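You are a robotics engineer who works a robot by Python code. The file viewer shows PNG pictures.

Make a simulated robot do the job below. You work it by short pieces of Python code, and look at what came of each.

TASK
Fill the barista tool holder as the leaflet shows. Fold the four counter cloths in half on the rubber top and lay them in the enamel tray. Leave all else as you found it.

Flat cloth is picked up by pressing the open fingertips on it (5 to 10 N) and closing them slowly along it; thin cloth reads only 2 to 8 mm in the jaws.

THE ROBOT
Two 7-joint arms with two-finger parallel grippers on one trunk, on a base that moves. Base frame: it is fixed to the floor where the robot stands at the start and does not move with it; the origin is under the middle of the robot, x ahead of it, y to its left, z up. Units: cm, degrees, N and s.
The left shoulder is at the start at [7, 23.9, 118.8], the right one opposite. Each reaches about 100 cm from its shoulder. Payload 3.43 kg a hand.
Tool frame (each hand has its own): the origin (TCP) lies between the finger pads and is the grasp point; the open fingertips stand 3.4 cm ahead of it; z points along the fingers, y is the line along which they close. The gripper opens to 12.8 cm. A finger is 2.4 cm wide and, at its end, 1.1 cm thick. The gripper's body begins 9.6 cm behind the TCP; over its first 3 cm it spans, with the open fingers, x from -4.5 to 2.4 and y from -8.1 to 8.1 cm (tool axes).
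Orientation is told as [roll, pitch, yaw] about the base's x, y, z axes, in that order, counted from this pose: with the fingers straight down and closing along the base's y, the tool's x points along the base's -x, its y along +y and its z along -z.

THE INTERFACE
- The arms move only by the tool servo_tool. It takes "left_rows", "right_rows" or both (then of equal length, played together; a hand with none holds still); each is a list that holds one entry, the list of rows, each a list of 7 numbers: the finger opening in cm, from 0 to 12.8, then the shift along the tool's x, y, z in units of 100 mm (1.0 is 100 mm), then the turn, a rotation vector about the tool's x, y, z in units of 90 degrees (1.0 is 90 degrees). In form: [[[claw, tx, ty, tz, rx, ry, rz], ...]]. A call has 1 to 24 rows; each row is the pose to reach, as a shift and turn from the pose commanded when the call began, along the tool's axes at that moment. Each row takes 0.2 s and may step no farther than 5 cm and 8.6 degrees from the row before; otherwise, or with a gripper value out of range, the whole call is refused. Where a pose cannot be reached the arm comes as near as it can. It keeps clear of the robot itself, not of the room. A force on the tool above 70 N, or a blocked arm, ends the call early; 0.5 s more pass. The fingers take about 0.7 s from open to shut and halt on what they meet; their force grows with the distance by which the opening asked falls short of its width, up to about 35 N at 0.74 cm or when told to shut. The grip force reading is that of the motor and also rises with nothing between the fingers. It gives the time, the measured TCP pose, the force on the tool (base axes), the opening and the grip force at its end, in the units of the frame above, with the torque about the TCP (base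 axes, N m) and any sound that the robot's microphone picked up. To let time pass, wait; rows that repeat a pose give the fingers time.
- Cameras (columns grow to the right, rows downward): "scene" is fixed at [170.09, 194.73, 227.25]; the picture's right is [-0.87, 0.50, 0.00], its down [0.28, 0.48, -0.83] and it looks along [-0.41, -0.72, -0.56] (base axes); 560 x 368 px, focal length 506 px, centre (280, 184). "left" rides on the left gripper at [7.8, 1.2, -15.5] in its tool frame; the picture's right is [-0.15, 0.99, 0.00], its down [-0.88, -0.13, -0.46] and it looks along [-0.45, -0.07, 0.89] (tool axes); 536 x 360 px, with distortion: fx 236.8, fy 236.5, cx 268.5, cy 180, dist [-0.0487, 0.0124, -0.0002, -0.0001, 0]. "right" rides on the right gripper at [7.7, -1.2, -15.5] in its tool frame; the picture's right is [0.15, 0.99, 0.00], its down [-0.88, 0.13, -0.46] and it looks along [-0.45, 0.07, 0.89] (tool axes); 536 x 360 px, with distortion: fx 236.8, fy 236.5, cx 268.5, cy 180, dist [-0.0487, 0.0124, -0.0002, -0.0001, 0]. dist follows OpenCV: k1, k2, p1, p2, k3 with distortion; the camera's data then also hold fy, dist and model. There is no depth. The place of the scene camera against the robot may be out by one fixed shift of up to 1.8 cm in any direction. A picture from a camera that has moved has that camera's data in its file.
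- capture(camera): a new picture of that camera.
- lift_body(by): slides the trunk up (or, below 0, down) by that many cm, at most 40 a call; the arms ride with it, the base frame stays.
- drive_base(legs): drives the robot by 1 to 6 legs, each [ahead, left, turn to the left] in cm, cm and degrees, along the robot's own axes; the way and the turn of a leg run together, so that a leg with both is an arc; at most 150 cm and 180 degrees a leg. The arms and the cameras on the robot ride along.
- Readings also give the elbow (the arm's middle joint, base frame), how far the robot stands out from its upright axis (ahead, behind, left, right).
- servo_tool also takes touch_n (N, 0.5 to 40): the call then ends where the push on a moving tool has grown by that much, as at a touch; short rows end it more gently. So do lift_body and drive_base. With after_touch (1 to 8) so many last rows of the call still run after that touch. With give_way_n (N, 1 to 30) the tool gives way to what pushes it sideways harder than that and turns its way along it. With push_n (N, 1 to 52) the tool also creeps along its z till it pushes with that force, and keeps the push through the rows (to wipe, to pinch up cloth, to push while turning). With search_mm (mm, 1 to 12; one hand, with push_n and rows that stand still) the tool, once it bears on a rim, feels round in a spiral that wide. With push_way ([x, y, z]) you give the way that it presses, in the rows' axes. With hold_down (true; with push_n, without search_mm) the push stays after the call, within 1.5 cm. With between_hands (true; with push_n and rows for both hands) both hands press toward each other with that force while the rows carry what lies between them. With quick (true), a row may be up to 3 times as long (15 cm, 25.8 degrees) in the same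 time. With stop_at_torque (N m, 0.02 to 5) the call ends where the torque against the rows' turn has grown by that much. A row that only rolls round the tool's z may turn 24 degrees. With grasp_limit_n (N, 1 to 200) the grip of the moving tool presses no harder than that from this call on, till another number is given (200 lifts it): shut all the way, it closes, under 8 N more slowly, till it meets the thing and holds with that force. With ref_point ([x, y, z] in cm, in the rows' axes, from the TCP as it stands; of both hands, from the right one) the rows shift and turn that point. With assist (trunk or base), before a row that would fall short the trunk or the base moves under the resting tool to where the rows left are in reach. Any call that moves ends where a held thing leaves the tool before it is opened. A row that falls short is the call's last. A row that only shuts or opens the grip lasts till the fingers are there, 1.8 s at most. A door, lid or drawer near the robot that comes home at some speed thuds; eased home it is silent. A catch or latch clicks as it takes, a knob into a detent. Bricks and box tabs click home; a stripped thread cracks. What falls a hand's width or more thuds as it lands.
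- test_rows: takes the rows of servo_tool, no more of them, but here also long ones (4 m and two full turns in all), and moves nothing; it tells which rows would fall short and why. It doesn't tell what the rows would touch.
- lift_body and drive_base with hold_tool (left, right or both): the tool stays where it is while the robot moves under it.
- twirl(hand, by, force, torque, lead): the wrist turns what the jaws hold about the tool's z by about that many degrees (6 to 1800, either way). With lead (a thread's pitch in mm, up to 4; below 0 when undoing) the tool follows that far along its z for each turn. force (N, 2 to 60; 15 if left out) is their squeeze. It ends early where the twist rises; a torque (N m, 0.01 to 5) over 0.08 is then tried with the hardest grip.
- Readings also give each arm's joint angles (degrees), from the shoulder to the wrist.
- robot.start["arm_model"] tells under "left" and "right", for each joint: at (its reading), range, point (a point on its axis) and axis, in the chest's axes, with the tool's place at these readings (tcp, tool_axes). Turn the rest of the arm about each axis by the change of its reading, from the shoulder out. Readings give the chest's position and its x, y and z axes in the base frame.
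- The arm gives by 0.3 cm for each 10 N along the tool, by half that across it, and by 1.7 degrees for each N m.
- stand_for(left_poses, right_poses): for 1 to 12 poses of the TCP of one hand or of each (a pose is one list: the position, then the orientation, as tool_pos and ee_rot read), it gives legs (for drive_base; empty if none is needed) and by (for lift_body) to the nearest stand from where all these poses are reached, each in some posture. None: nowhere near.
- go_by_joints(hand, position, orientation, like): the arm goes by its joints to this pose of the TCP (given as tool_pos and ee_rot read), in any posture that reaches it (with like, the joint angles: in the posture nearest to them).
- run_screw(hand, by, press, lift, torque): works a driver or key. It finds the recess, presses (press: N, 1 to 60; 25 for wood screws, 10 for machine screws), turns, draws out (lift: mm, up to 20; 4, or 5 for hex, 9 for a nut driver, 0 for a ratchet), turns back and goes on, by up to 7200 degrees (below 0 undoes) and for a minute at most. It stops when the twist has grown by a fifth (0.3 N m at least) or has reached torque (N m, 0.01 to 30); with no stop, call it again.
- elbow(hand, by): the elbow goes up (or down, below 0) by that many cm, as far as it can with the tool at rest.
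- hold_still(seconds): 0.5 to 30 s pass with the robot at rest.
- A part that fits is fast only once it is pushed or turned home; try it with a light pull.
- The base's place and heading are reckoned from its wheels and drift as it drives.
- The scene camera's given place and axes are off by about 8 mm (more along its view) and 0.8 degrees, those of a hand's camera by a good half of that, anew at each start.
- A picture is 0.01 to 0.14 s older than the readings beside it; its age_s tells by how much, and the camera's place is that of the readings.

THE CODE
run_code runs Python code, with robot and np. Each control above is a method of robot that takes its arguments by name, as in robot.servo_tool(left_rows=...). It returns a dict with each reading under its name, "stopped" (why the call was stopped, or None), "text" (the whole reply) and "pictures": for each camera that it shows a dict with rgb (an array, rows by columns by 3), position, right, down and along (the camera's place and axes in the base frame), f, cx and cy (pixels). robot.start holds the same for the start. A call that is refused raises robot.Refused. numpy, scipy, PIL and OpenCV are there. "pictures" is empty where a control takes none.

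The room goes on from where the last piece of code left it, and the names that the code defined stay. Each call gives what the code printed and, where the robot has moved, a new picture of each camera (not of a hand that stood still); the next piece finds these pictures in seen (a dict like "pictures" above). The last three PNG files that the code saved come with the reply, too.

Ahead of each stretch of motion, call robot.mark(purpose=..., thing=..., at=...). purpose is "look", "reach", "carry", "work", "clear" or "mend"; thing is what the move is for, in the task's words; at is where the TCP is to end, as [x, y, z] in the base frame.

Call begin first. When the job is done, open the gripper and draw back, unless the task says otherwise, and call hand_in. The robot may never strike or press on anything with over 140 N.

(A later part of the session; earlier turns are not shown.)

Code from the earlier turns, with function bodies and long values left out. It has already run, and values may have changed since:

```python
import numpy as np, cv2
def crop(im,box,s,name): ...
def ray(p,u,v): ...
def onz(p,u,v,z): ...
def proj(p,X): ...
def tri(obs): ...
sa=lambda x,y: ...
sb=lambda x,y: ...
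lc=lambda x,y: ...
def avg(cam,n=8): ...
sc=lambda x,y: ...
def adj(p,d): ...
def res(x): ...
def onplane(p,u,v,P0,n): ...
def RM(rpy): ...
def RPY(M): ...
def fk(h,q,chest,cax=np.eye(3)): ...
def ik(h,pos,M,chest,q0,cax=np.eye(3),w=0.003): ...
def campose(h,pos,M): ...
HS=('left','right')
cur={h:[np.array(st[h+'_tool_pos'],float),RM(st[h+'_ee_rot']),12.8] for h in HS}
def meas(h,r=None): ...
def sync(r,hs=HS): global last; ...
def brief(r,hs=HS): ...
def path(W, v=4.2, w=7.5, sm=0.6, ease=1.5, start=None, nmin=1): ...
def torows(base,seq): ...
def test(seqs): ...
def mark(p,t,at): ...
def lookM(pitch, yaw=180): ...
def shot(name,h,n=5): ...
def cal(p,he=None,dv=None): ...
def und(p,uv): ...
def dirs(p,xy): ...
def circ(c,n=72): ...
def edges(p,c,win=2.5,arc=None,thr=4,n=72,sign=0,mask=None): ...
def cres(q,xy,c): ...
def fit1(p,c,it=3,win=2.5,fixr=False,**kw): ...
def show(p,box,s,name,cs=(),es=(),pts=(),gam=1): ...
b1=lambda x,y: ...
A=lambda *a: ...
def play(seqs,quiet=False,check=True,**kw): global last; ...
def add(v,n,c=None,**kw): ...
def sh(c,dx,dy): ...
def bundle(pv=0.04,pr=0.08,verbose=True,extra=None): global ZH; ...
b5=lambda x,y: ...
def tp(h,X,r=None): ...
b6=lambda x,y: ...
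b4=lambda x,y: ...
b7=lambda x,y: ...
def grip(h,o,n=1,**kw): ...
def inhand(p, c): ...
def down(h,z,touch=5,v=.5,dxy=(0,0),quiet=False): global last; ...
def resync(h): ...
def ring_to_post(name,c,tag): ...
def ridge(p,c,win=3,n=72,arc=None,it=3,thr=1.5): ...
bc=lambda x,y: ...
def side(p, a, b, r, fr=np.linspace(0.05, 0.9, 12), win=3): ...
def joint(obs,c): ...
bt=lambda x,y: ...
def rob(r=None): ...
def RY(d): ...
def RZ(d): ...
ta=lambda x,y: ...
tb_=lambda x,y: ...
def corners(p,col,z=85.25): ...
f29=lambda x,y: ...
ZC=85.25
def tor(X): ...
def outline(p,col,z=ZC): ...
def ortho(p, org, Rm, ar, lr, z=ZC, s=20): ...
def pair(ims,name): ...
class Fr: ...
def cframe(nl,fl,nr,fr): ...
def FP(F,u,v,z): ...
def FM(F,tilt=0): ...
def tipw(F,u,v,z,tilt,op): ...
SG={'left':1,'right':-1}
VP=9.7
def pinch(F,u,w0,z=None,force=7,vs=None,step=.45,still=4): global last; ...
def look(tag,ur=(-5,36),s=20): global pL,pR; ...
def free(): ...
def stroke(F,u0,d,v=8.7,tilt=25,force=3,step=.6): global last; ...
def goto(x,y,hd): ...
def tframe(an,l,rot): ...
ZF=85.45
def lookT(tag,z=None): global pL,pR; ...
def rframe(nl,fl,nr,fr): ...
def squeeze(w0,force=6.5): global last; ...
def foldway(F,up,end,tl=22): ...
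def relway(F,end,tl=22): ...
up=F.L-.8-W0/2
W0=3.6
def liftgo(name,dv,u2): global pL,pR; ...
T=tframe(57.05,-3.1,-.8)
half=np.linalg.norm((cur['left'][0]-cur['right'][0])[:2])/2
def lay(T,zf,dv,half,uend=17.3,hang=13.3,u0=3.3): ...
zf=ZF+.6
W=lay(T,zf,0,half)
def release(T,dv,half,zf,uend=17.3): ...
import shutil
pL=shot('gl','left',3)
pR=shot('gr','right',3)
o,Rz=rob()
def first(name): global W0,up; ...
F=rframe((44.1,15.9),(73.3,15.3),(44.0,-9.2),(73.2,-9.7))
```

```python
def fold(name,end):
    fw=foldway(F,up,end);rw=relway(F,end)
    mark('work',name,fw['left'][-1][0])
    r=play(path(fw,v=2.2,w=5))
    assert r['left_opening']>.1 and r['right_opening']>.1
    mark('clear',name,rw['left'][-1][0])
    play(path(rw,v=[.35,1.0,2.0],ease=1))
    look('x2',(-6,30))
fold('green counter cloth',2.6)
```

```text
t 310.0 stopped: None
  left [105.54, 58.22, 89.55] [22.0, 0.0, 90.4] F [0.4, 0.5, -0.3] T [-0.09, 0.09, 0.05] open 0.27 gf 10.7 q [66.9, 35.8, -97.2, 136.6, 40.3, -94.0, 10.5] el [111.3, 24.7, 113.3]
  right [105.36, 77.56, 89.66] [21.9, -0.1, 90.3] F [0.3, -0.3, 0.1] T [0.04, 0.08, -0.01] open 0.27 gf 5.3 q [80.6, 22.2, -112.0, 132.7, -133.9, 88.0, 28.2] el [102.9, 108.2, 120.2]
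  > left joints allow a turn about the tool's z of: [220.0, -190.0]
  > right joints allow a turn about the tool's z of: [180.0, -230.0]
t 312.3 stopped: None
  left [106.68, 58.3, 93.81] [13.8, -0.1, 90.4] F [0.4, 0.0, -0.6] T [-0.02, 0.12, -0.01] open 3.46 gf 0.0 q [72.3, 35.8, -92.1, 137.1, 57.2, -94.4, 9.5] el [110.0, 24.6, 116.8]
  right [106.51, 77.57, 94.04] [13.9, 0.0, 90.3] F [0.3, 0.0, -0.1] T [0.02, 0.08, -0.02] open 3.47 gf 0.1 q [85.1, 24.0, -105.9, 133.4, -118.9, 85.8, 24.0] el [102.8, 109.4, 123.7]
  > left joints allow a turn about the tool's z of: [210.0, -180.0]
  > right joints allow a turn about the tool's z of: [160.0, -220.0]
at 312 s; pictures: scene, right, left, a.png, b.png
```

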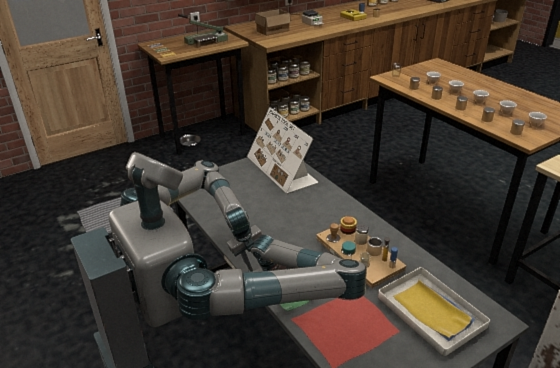

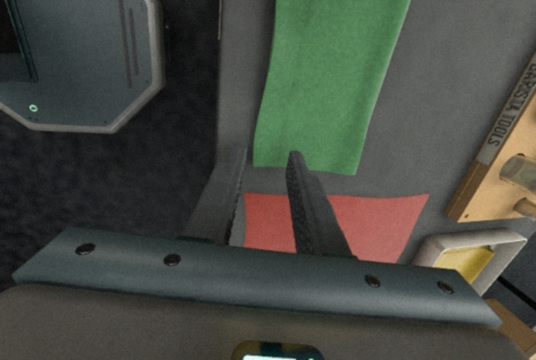

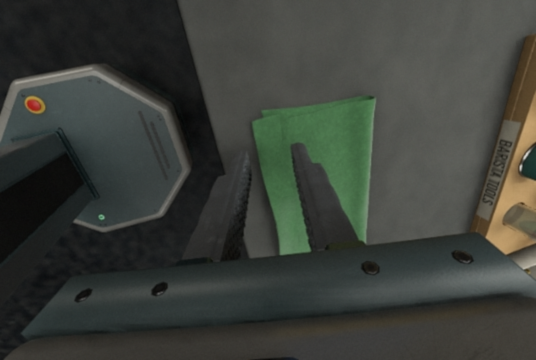

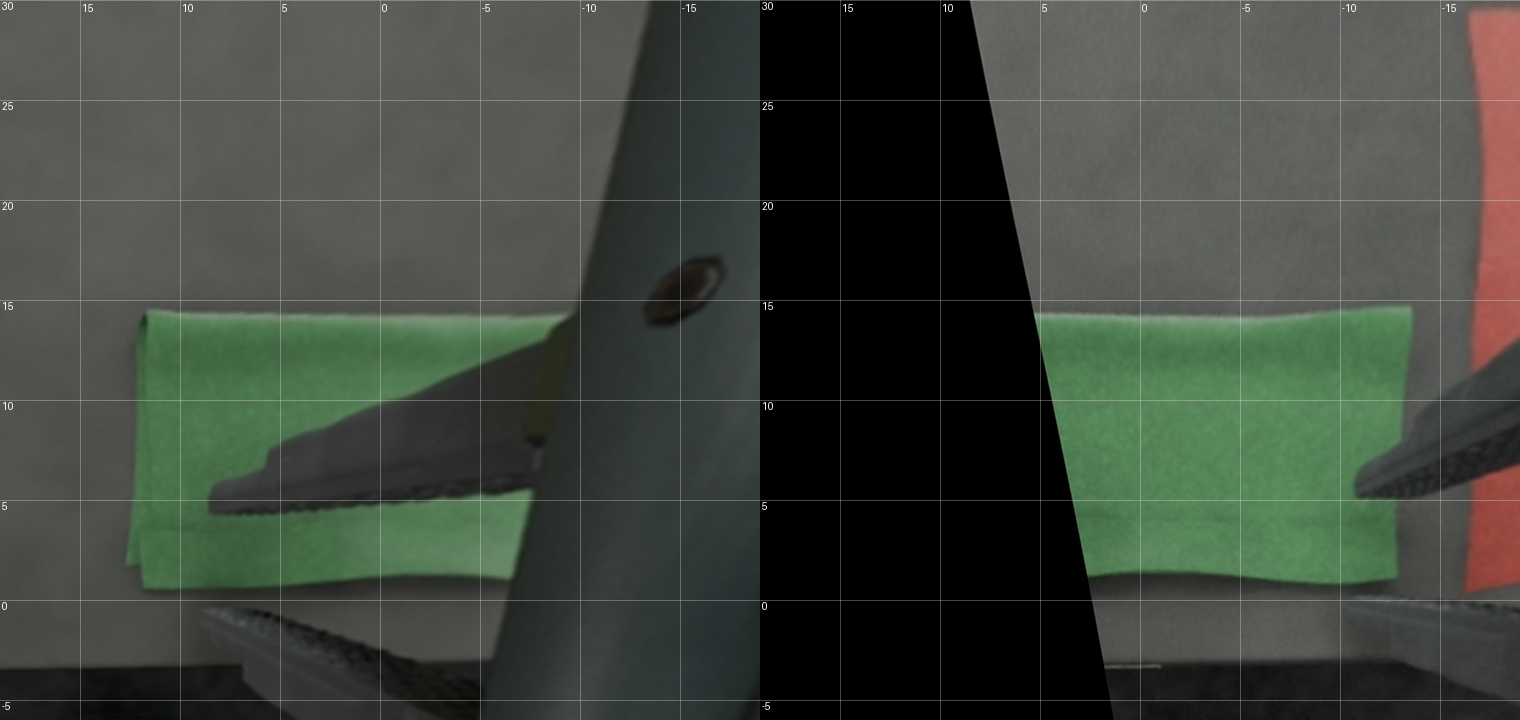

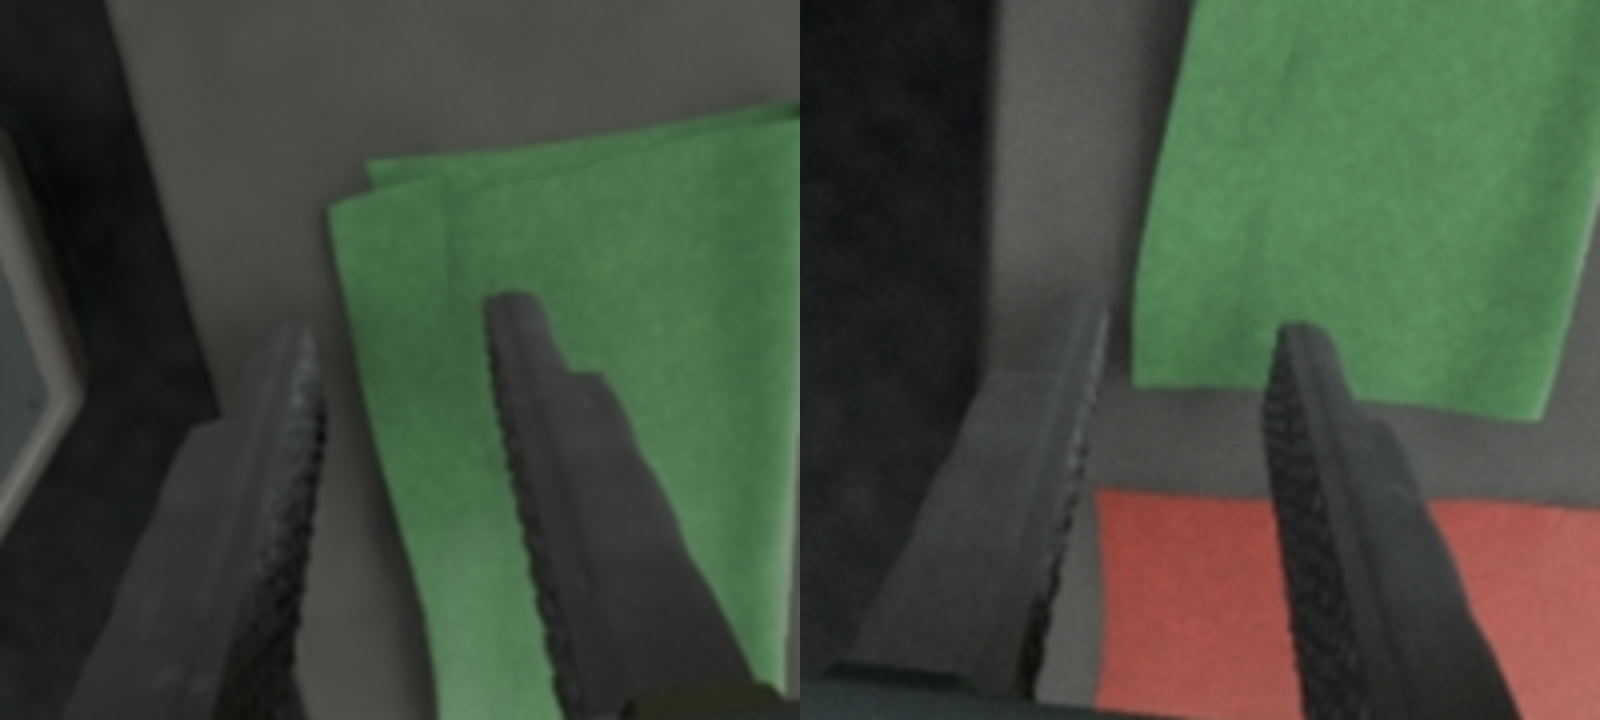

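```python
def second(name,u2,dv):
    free();W0=3.6
    W={h:[tipw(F,u2-2,dv+SG[h]*VP,ZC+4.5,3,W0),tipw(F,u2,dv+SG[h]*VP,ZC+2.6,0,W0),tipw(F,u2,dv+SG[h]*VP,ZC+.4,0,W0)] for h in HS}
    mark('reach',name,W['left'][-1][0])
    play(path(W,v=[2.8,2,1.2]))
    squeeze(W0)
    look('x4',(-6,30))
u2=11.42;dv=-.7
second('green counter cloth',u2,dv)
```

```text
t 315.3 stopped: None
  left [95.36, 58.82, 89.19] [0.4, -0.1, 90.3] F [0.2, -0.1, 0.2] T [0.02, 0.05, -0.01] open 3.46 gf 0.1 q [72.3, 31.4, -89.3, 106.0, 72.4, -85.8, -15.8] el [108.3, 27.5, 116.3]
  right [95.1, 78.1, 89.29] [0.5, 0.2, 90.5] F [-1.4, -2.0, 5.9] T [-0.13, 0.17, 0.03] open 3.49 gf 0.4 q [83.1, 24.8, -104.1, 104.0, -101.3, 74.9, -7.7] el [103.1, 110.0, 122.3]
  > left joints allow a turn about the tool's z of: [160.0, -200.0]
  > right joints allow a turn about the tool's z of: [200.0, -160.0]
t 322.8 stopped: None
  left [95.28, 58.88, 88.65] [0.3, 0.0, 90.2] F [-0.1, -0.3, 5.8] T [-0.08, 0.1, -0.01] open 0.32 gf 4.9 q [71.8, 31.1, -89.3, 105.3, 72.1, -85.5, -16.3] el [108.4, 27.7, 116.0]
  right [95.22, 78.24, 88.82] [0.3, 0.2, 90.7] F [-0.7, 0.6, 6.6] T [-0.08, 0.04, 0.0] open 0.24 gf 7.4 q [82.6, 24.9, -104.2, 103.7, -101.4, 74.6, -8.2] el [103.2, 110.0, 122.0]
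  > left joints allow a turn about the tool's z of: [160.0, -200.0]
  > right joints allow a turn about the tool's z of: [200.0, -160.0]
at 323 s; pictures: scene, right, left, a.png, b.png
```

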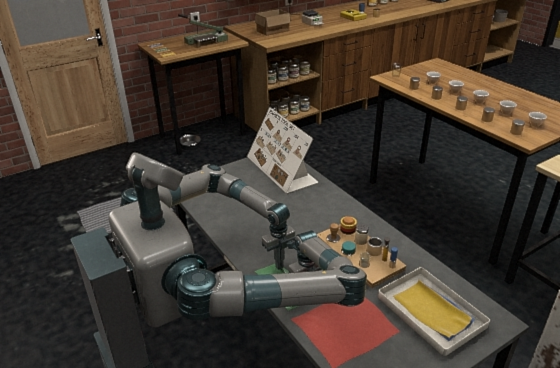

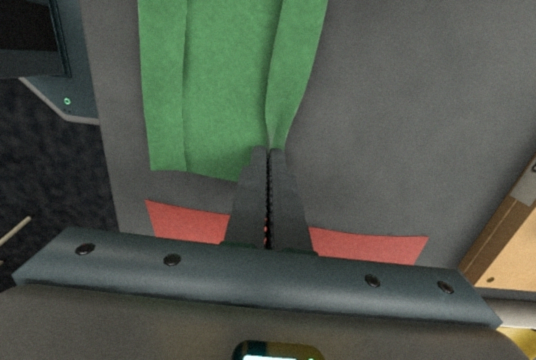

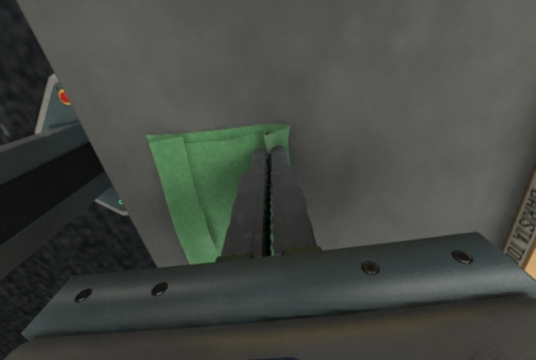

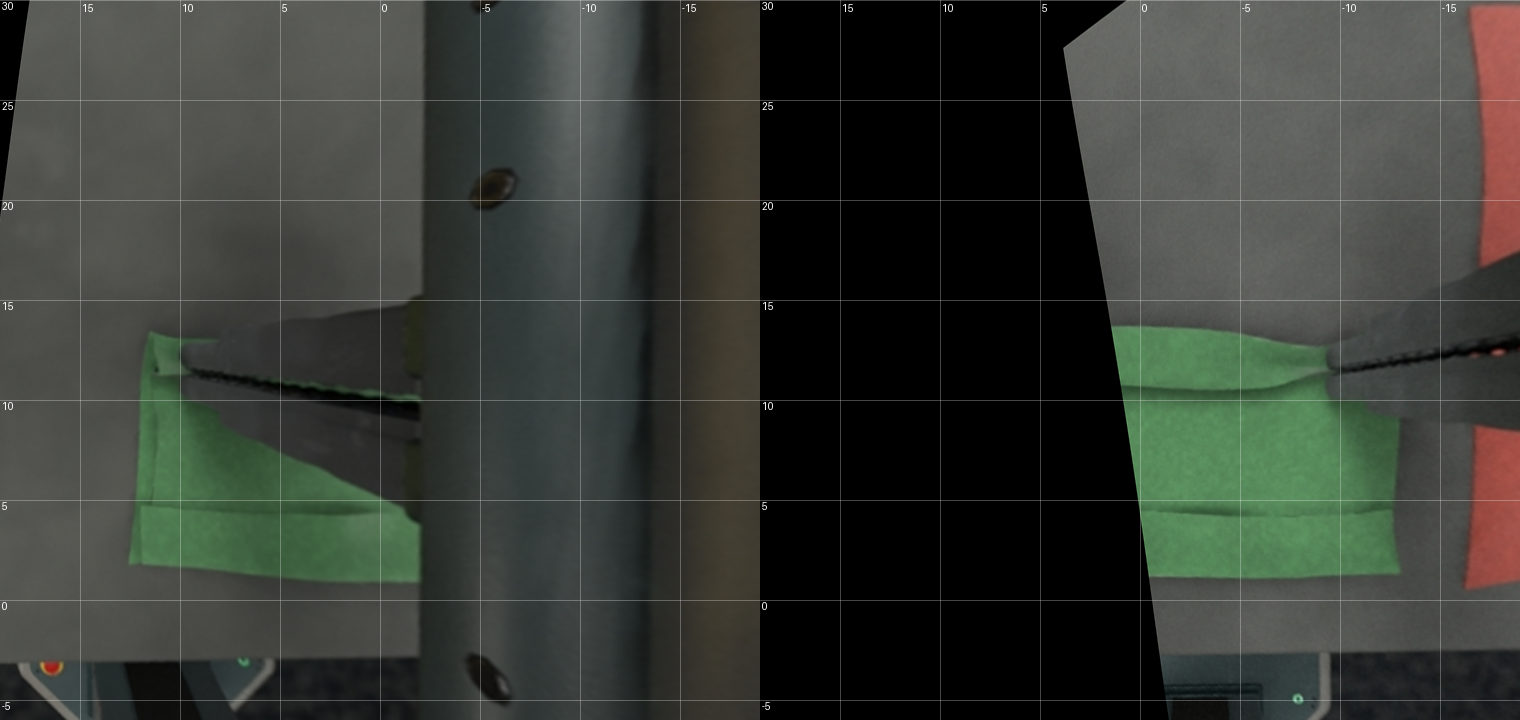

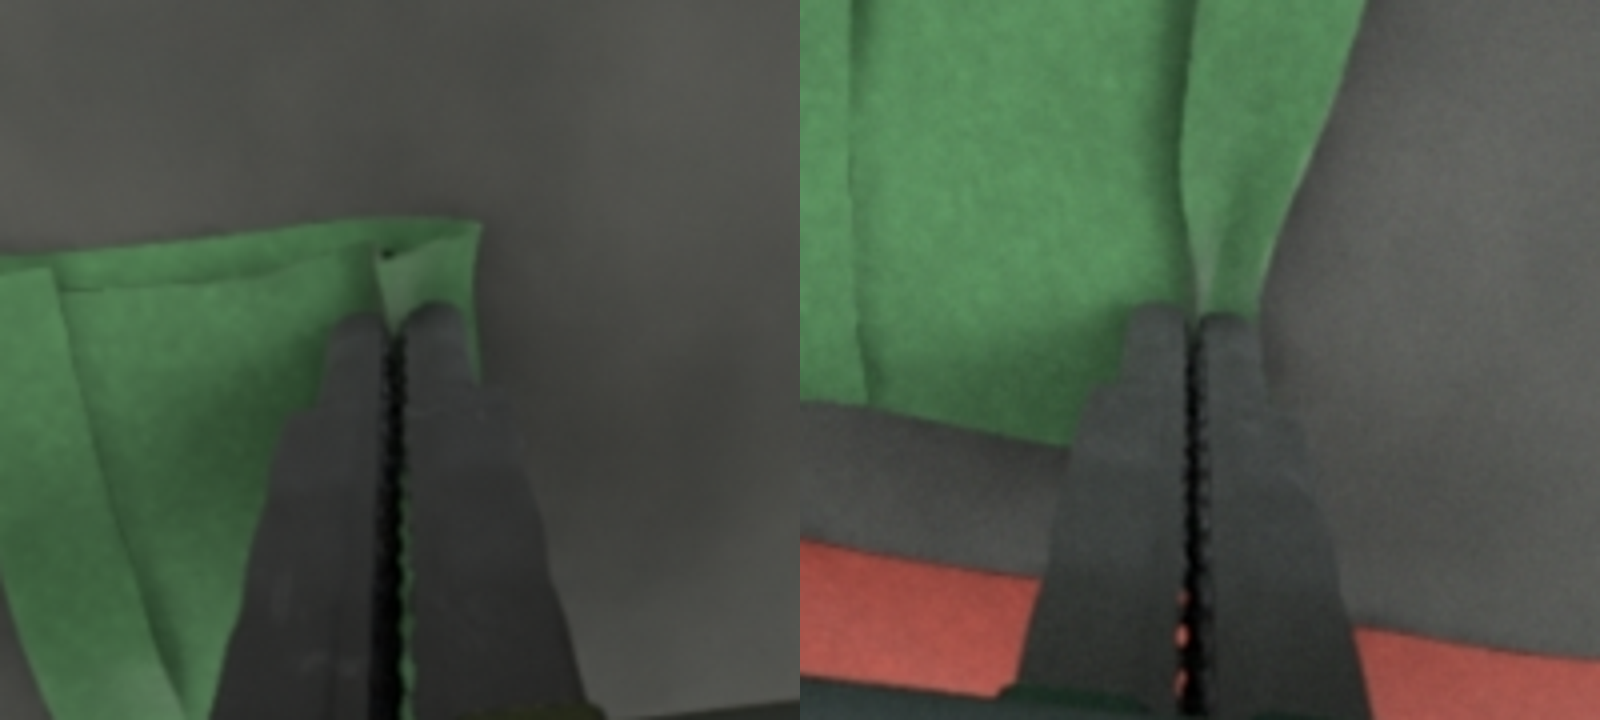

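```python
liftgo('green counter cloth',dv,u2)
```

```text
t 325.7 stopped: None
  left [95.42, 58.89, 110.6] [0.2, -0.1, 90.2] F [0.6, -0.2, -0.3] T [0.03, 0.1, -0.03] open 0.24 gf 34.8 q [89.7, 31.5, -78.8, 109.7, 93.1, -100.3, -12.7] el [106.6, 27.4, 128.2]
  right [95.24, 78.32, 110.58] [0.1, 0.2, 90.8] F [-0.1, 0.1, 0.0] T [-0.03, -0.01, 0.0] open 0.22 gf 7.3 q [100.5, 26.8, -93.4, 107.8, -81.0, 88.2, -8.9] el [103.9, 111.3, 134.9]
  > left joints allow a turn about the tool's z of: [150.0, -180.0]
  > right joints allow a turn about the tool's z of: [180.0, -160.0]
base [129.61, 105.39, -177.2] stopped None [] 0.24 0.22 328.4
at 330 s; pictures: scene, right, left, a.png, c.png
```

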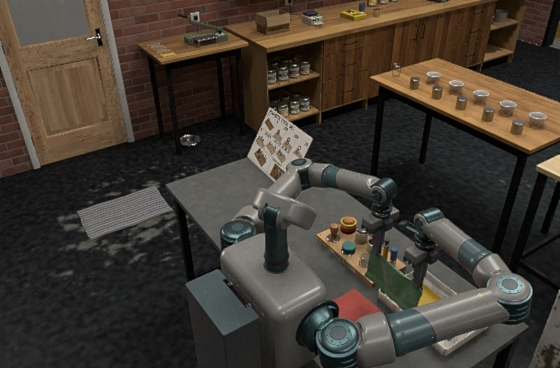

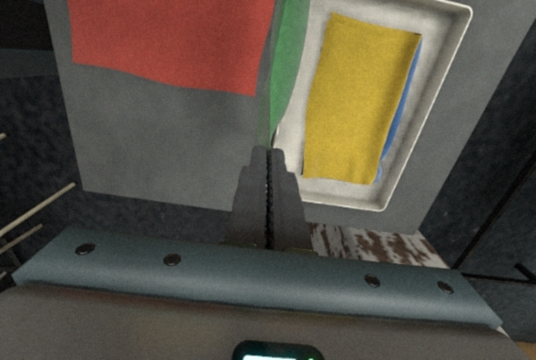

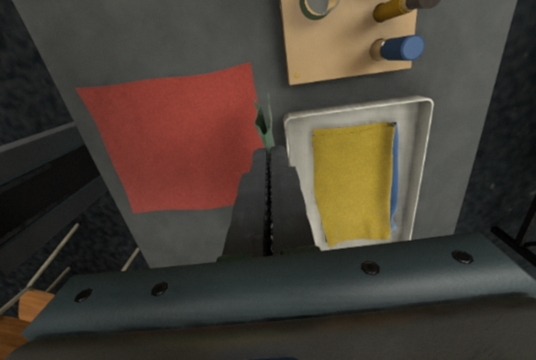

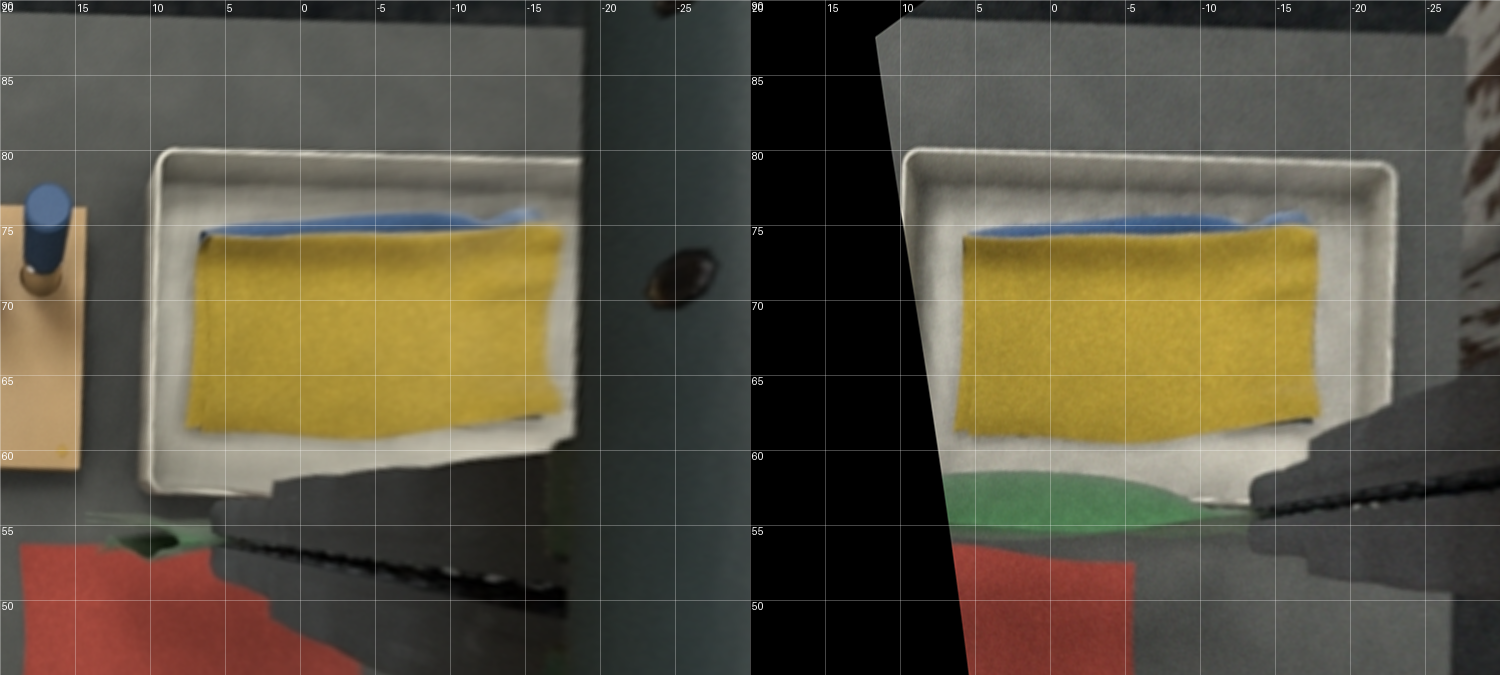

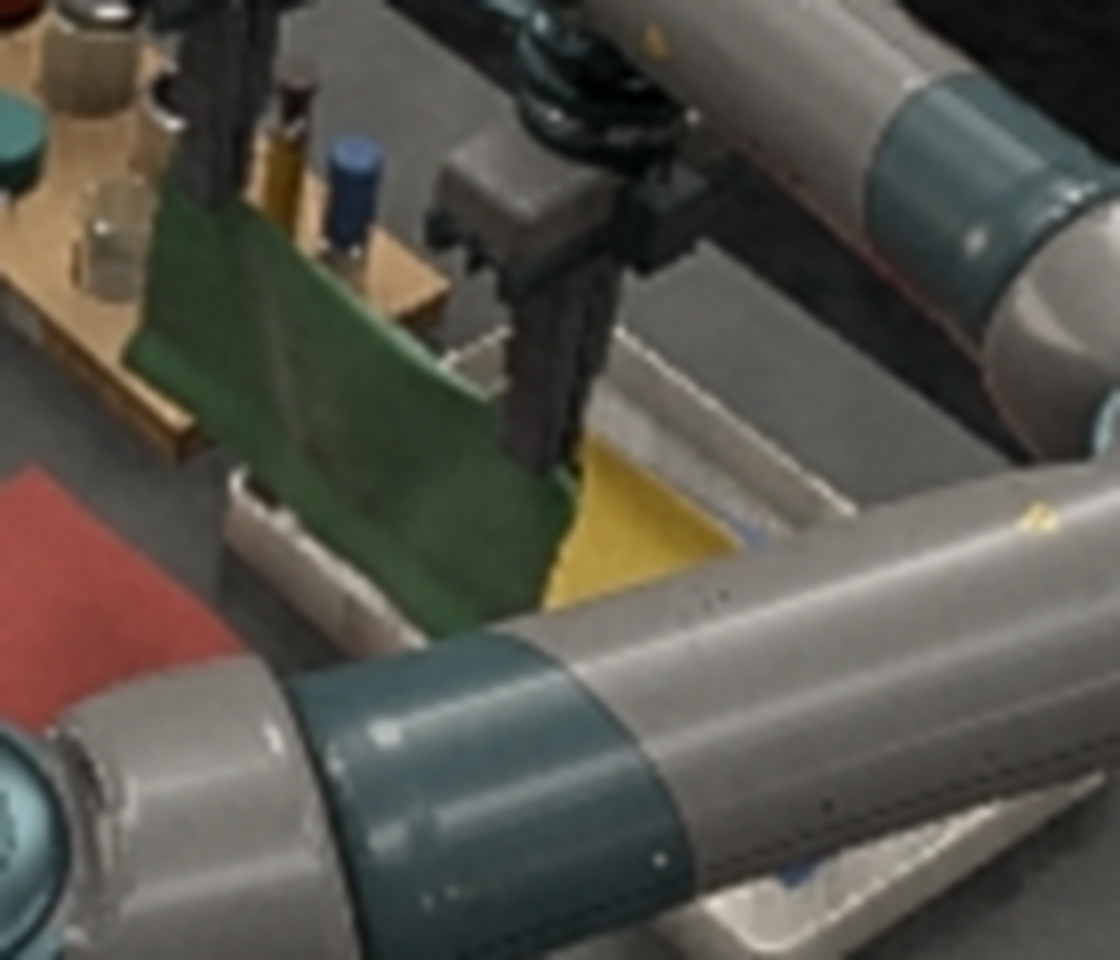

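```python
print({h:(np.round(cur[h][0],2), cur[h][-1]) for h in ('left','right')})
print(rob())
pL=shot('gl','left',3);pR=shot('gr','right',3);o,Rz=rob()
import inspect
print(list(seen.keys()))
from PIL import Image
Image.fromarray(np.hstack([np.asarray(pL['rgb']).astype(np.uint8),np.asarray(pR['rgb']).astype(np.uint8)])).save('b.png')
pair([ortho(p,o,Rz,(45,90),(-30,20),s=14,z=89) if 'z' in inspect.signature(ortho).parameters else ortho(p,o,Rz,(45,90),(-30,20),s=14) for p in(pL,pR)],'a.png')
```

```text
{'left': (array([ 75.21,  91.29, 110.66]), 0), 'right': (array([ 74.61, 110.73, 110.66]), 0)}
(array([129.61, 105.39,   0.  ]), array([[-1.  ,  0.05,  0.  ],
       [-0.05, -1.  , -0.  ],
       [-0.  ,  0.  ,  1.  ]]))
['scene', 'right', 'left']
at 330 s; pictures: b.png, a.png
```

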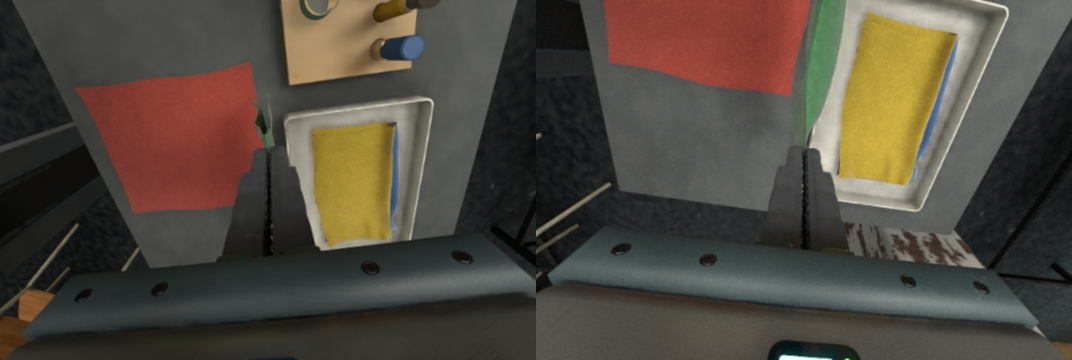

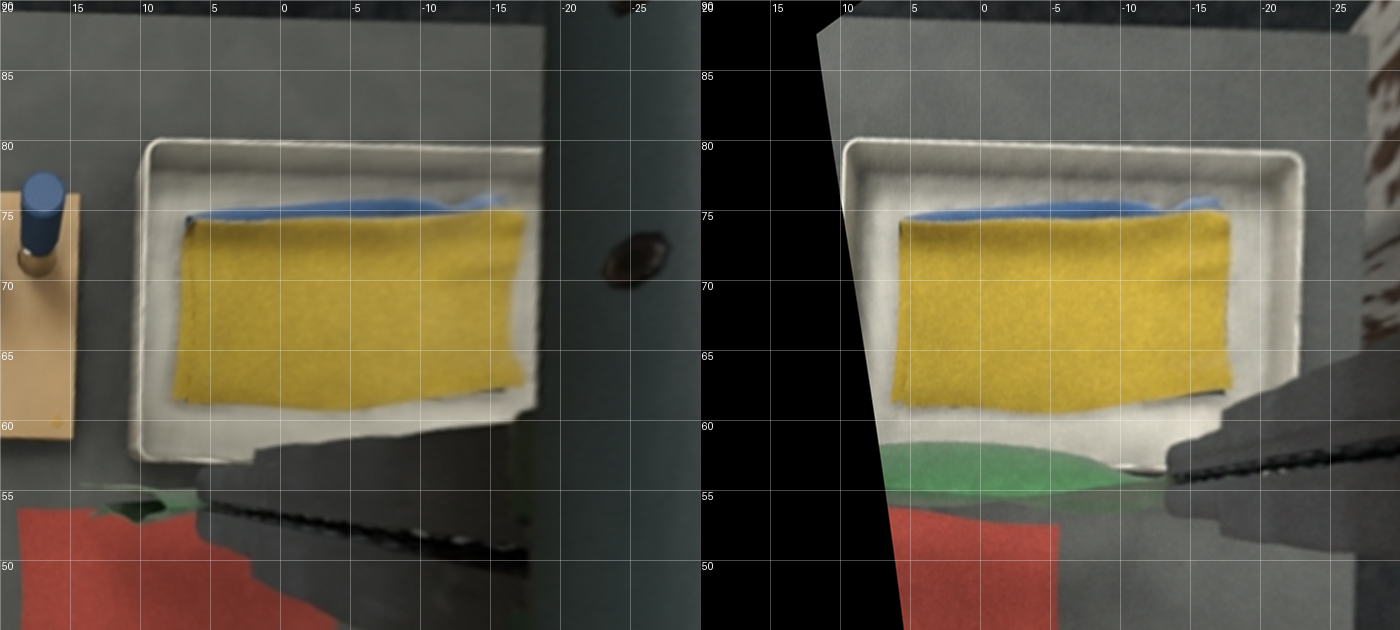

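```python
T=tframe(56.7,-6.5,-1.6)
half=np.linalg.norm((cur['left'][0]-cur['right'][0])[:2])/2
zf=ZF+1.0
W=lay(T,zf,0,half,17.0)
for h in W: print(h,[np.round(w[0],1).tolist() for w in W[h]])
mark('carry','green counter cloth',W['left'][-1][0])
play(path(W,v=[2.2,1.8,1.6,1.2]))
lookT('t5')
```

```text
left [[70.2, 99.3, 109.6], [69.6, 99.3, 104.4], [58.4, 99.1, 92.9], [55.9, 99.0, 90.9]]
right [[69.8, 118.8, 109.6], [69.2, 118.8, 104.4], [58.0, 118.5, 92.9], [55.5, 118.5, 90.9]]
t 335.4 stopped: None
  left [55.74, 99.16, 90.75] [0.1, -0.1, 91.5] F [0.3, 0.3, 0.6] T [-0.02, 0.05, -0.02] open 0.24 gf 35.2 q [77.4, 6.8, -86.2, 54.0, 78.2, -84.1, -43.7] el [82.4, 77.8, 118.6]
  right [55.31, 118.56, 90.75] [0.0, 0.2, 91.1] F [0.5, 0.2, 1.0] T [0.0, 0.03, 0.01] open 0.24 gf 7.7 q [82.9, 21.4, -98.5, 64.7, -91.4, 76.9, -44.6] el [80.9, 140.2, 122.3]
  > left joints allow a turn about the tool's z of: [120.0, -220.0]
  > right joints allow a turn about the tool's z of: [210.0, -120.0]
at 335 s; pictures: scene, right, left, a.png, b.png
```

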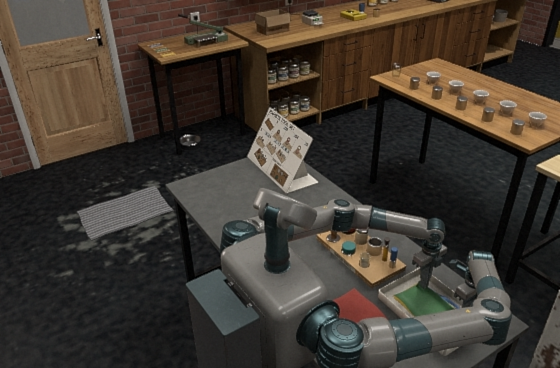

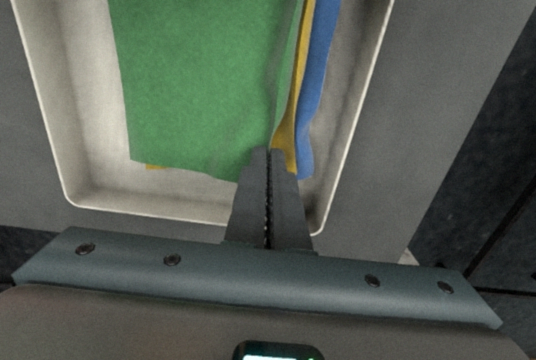

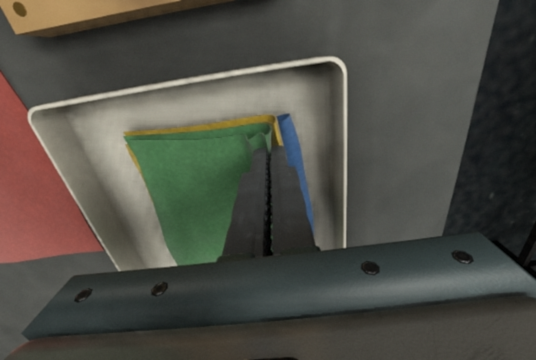

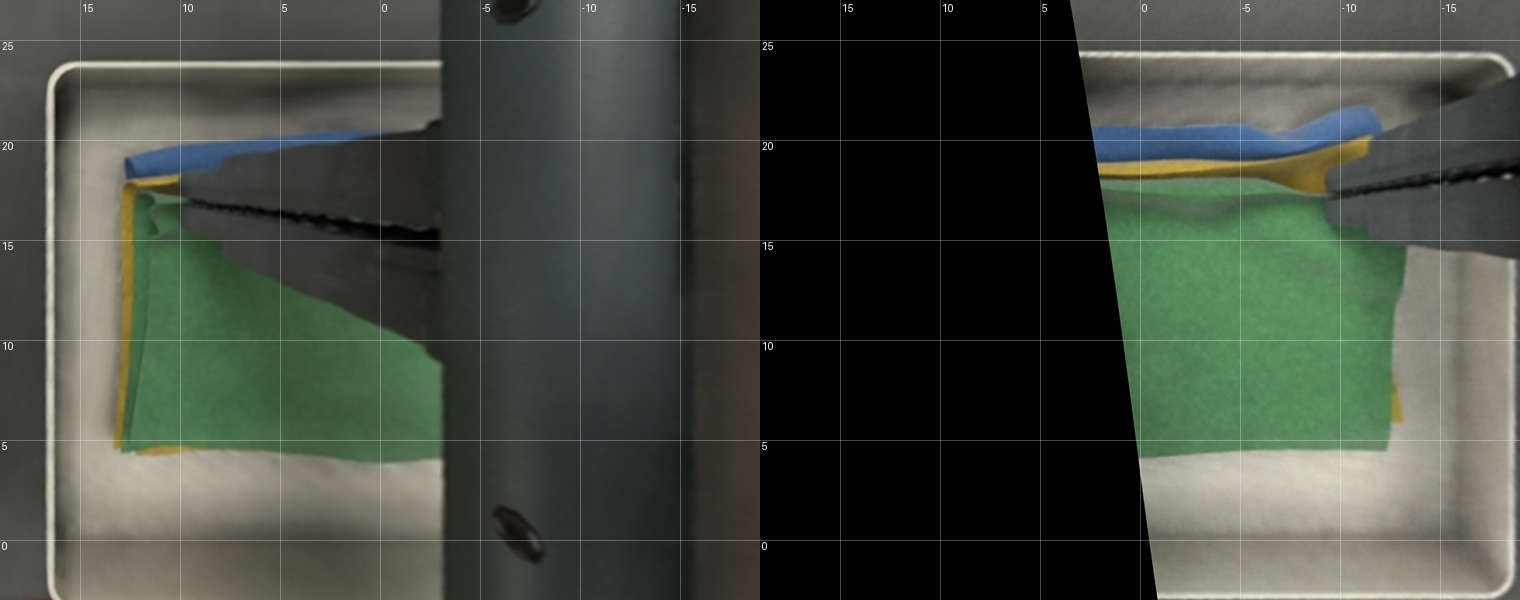

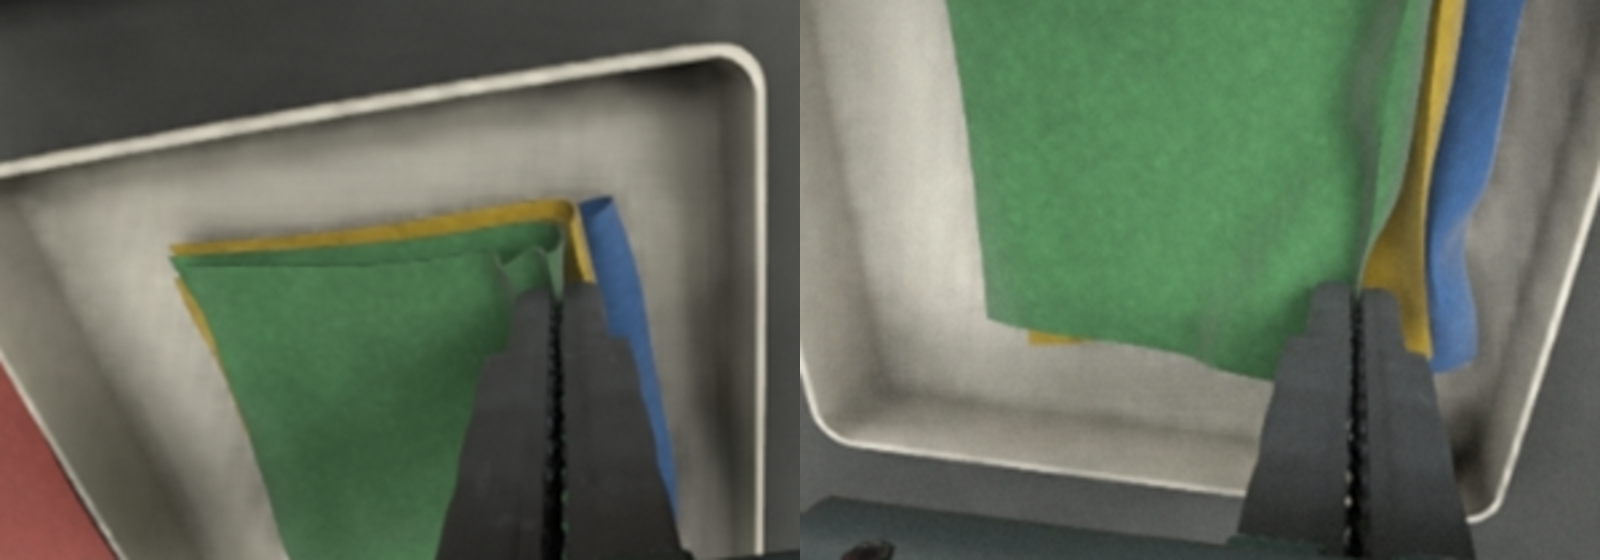

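```python
mark('clear','green counter cloth',[60,99,112])
release(T,0,half,zf,17.0)
lookT('t6')
```

```text
t 338.4 stopped: None
  left [63.76, 97.24, 112.58] [-0.2, 0.1, 91.1] F [0.0, -0.1, -0.5] T [0.01, 0.01, -0.01] open 10.04 gf 0.0 q [92.4, 17.7, -80.1, 81.6, 90.5, -100.9, -27.2] el [83.0, 69.7, 130.2]
  right [63.32, 120.76, 112.46] [0.1, 0.2, 91.2] F [0.0, 0.2, 0.2] T [-0.04, 0.01, 0.0] open 10.04 gf 0.0 q [100.6, 32.7, -93.6, 89.6, -81.3, 91.9, -31.8] el [84.0, 148.1, 134.6]
  > left joints allow a turn about the tool's z of: [140.0, -200.0]
  > right joints allow a turn about the tool's z of: [210.0, -140.0]
at 338 s; pictures: scene, right, left, a.png, b.png
```

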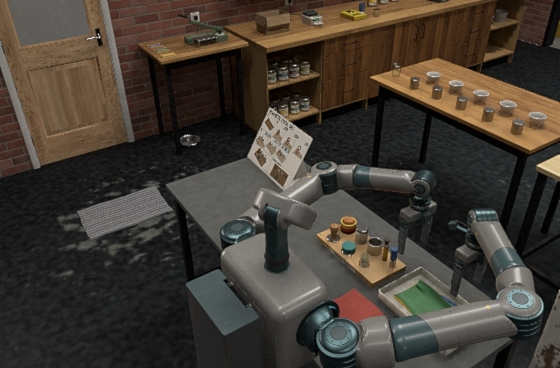

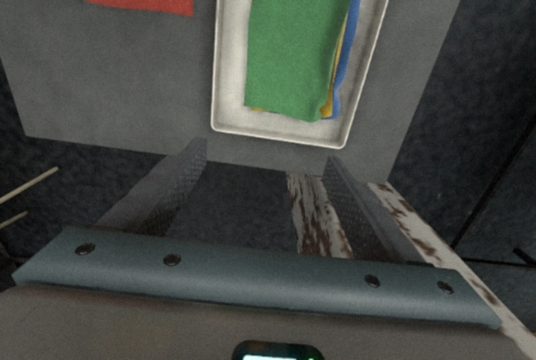

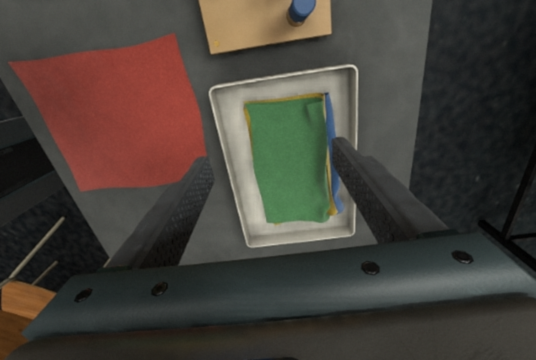

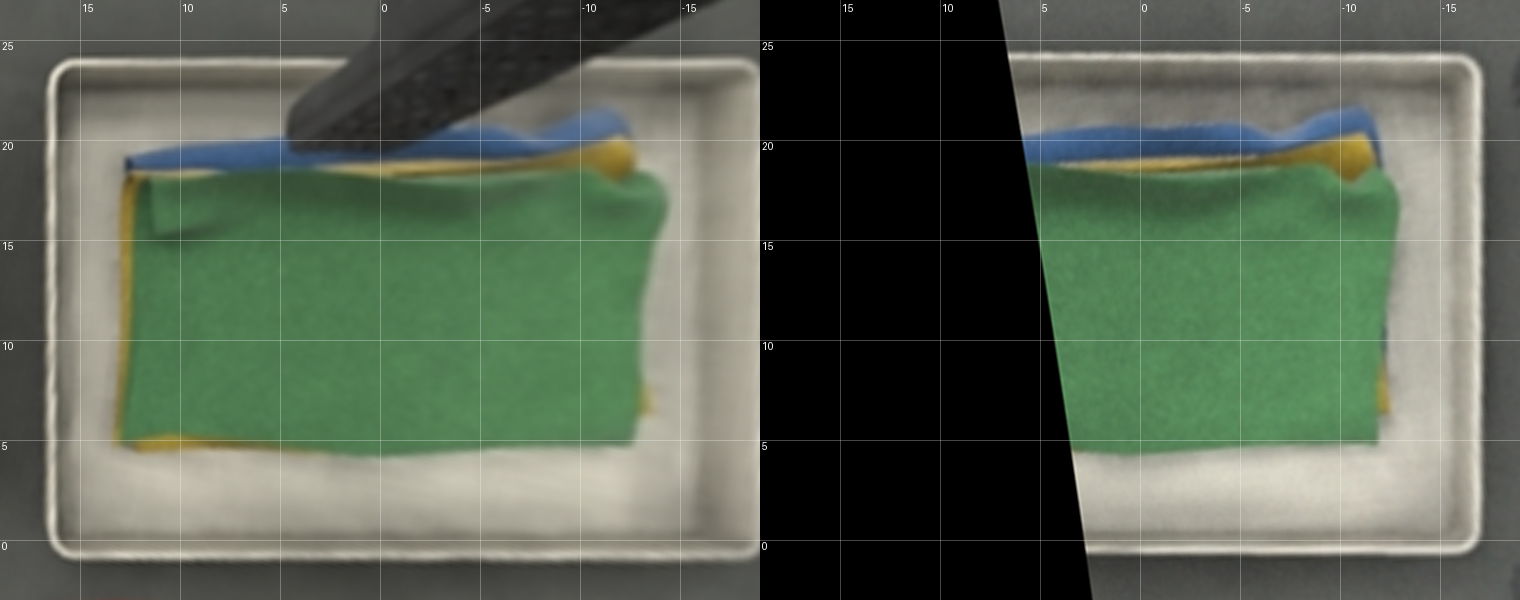

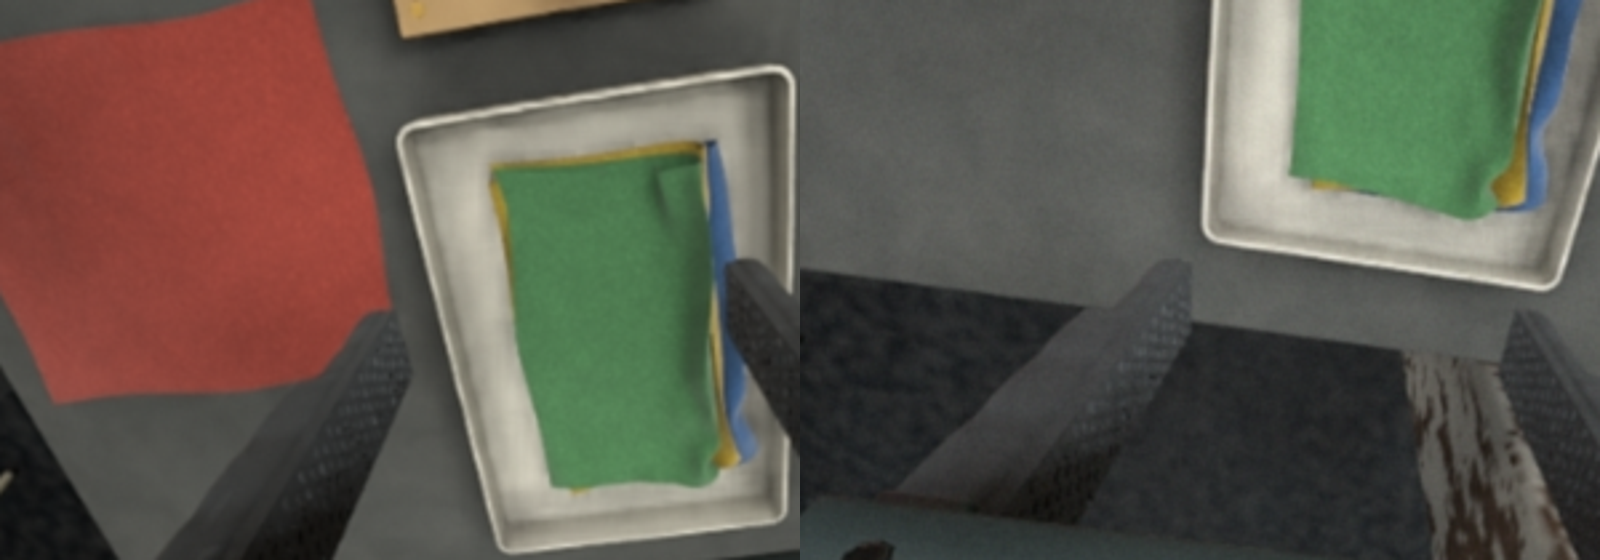

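```python
pL=shot('gl','left',3);pR=shot('gr','right',3);o,Rz=rob()
print(o, np.degrees(np.arctan2(Rz[1,0],Rz[0,0])))
pair([ortho(p,o,Rz,(15,62),(-14,28),s=18) for p in(pL,pR)],'a.png')
```

```text
[129.59 105.42   0.  ] -177.2
at 338 s; pictures: a.png
```

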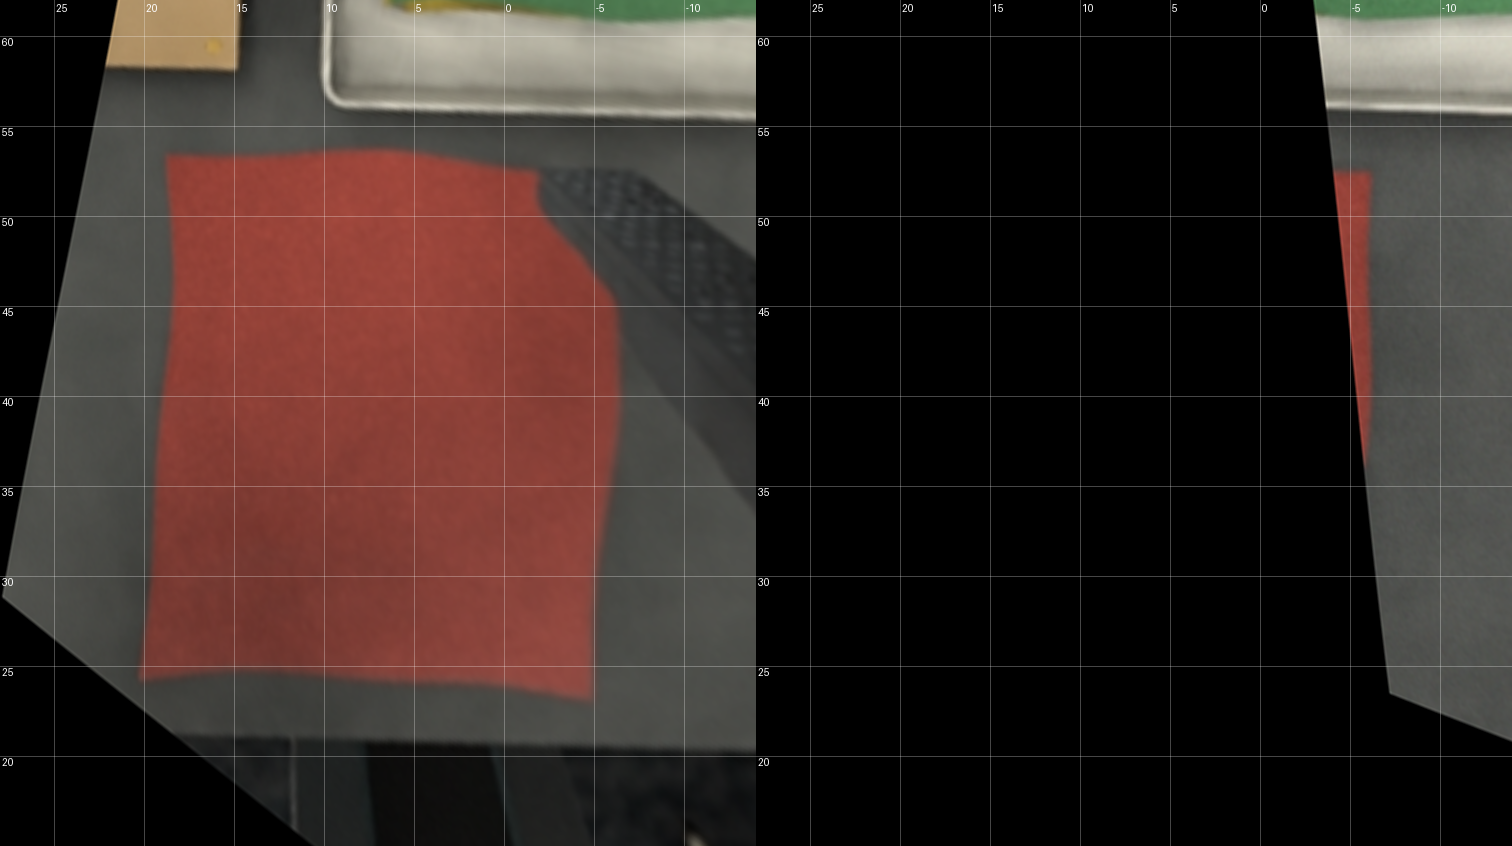

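```python
mark('reach','red counter cloth',[83,86,112])
goto(149.4,97.3,180.7)
pL=shot('gl','left',3);pR=shot('gr','right',3);o,Rz=rob()
print(o, np.degrees(np.arctan2(Rz[1,0],Rz[0,0])))
pair([ortho(p,o,Rz,(35,82),(-21,21),s=18) for p in(pL,pR)],'a.png')
```

```text
base [149.79, 97.44, -179.2] stopped None [] 10.04 10.04 340.8
[149.79  97.44   0.  ] -179.2
at 341 s; pictures: scene, right, left, a.png
```

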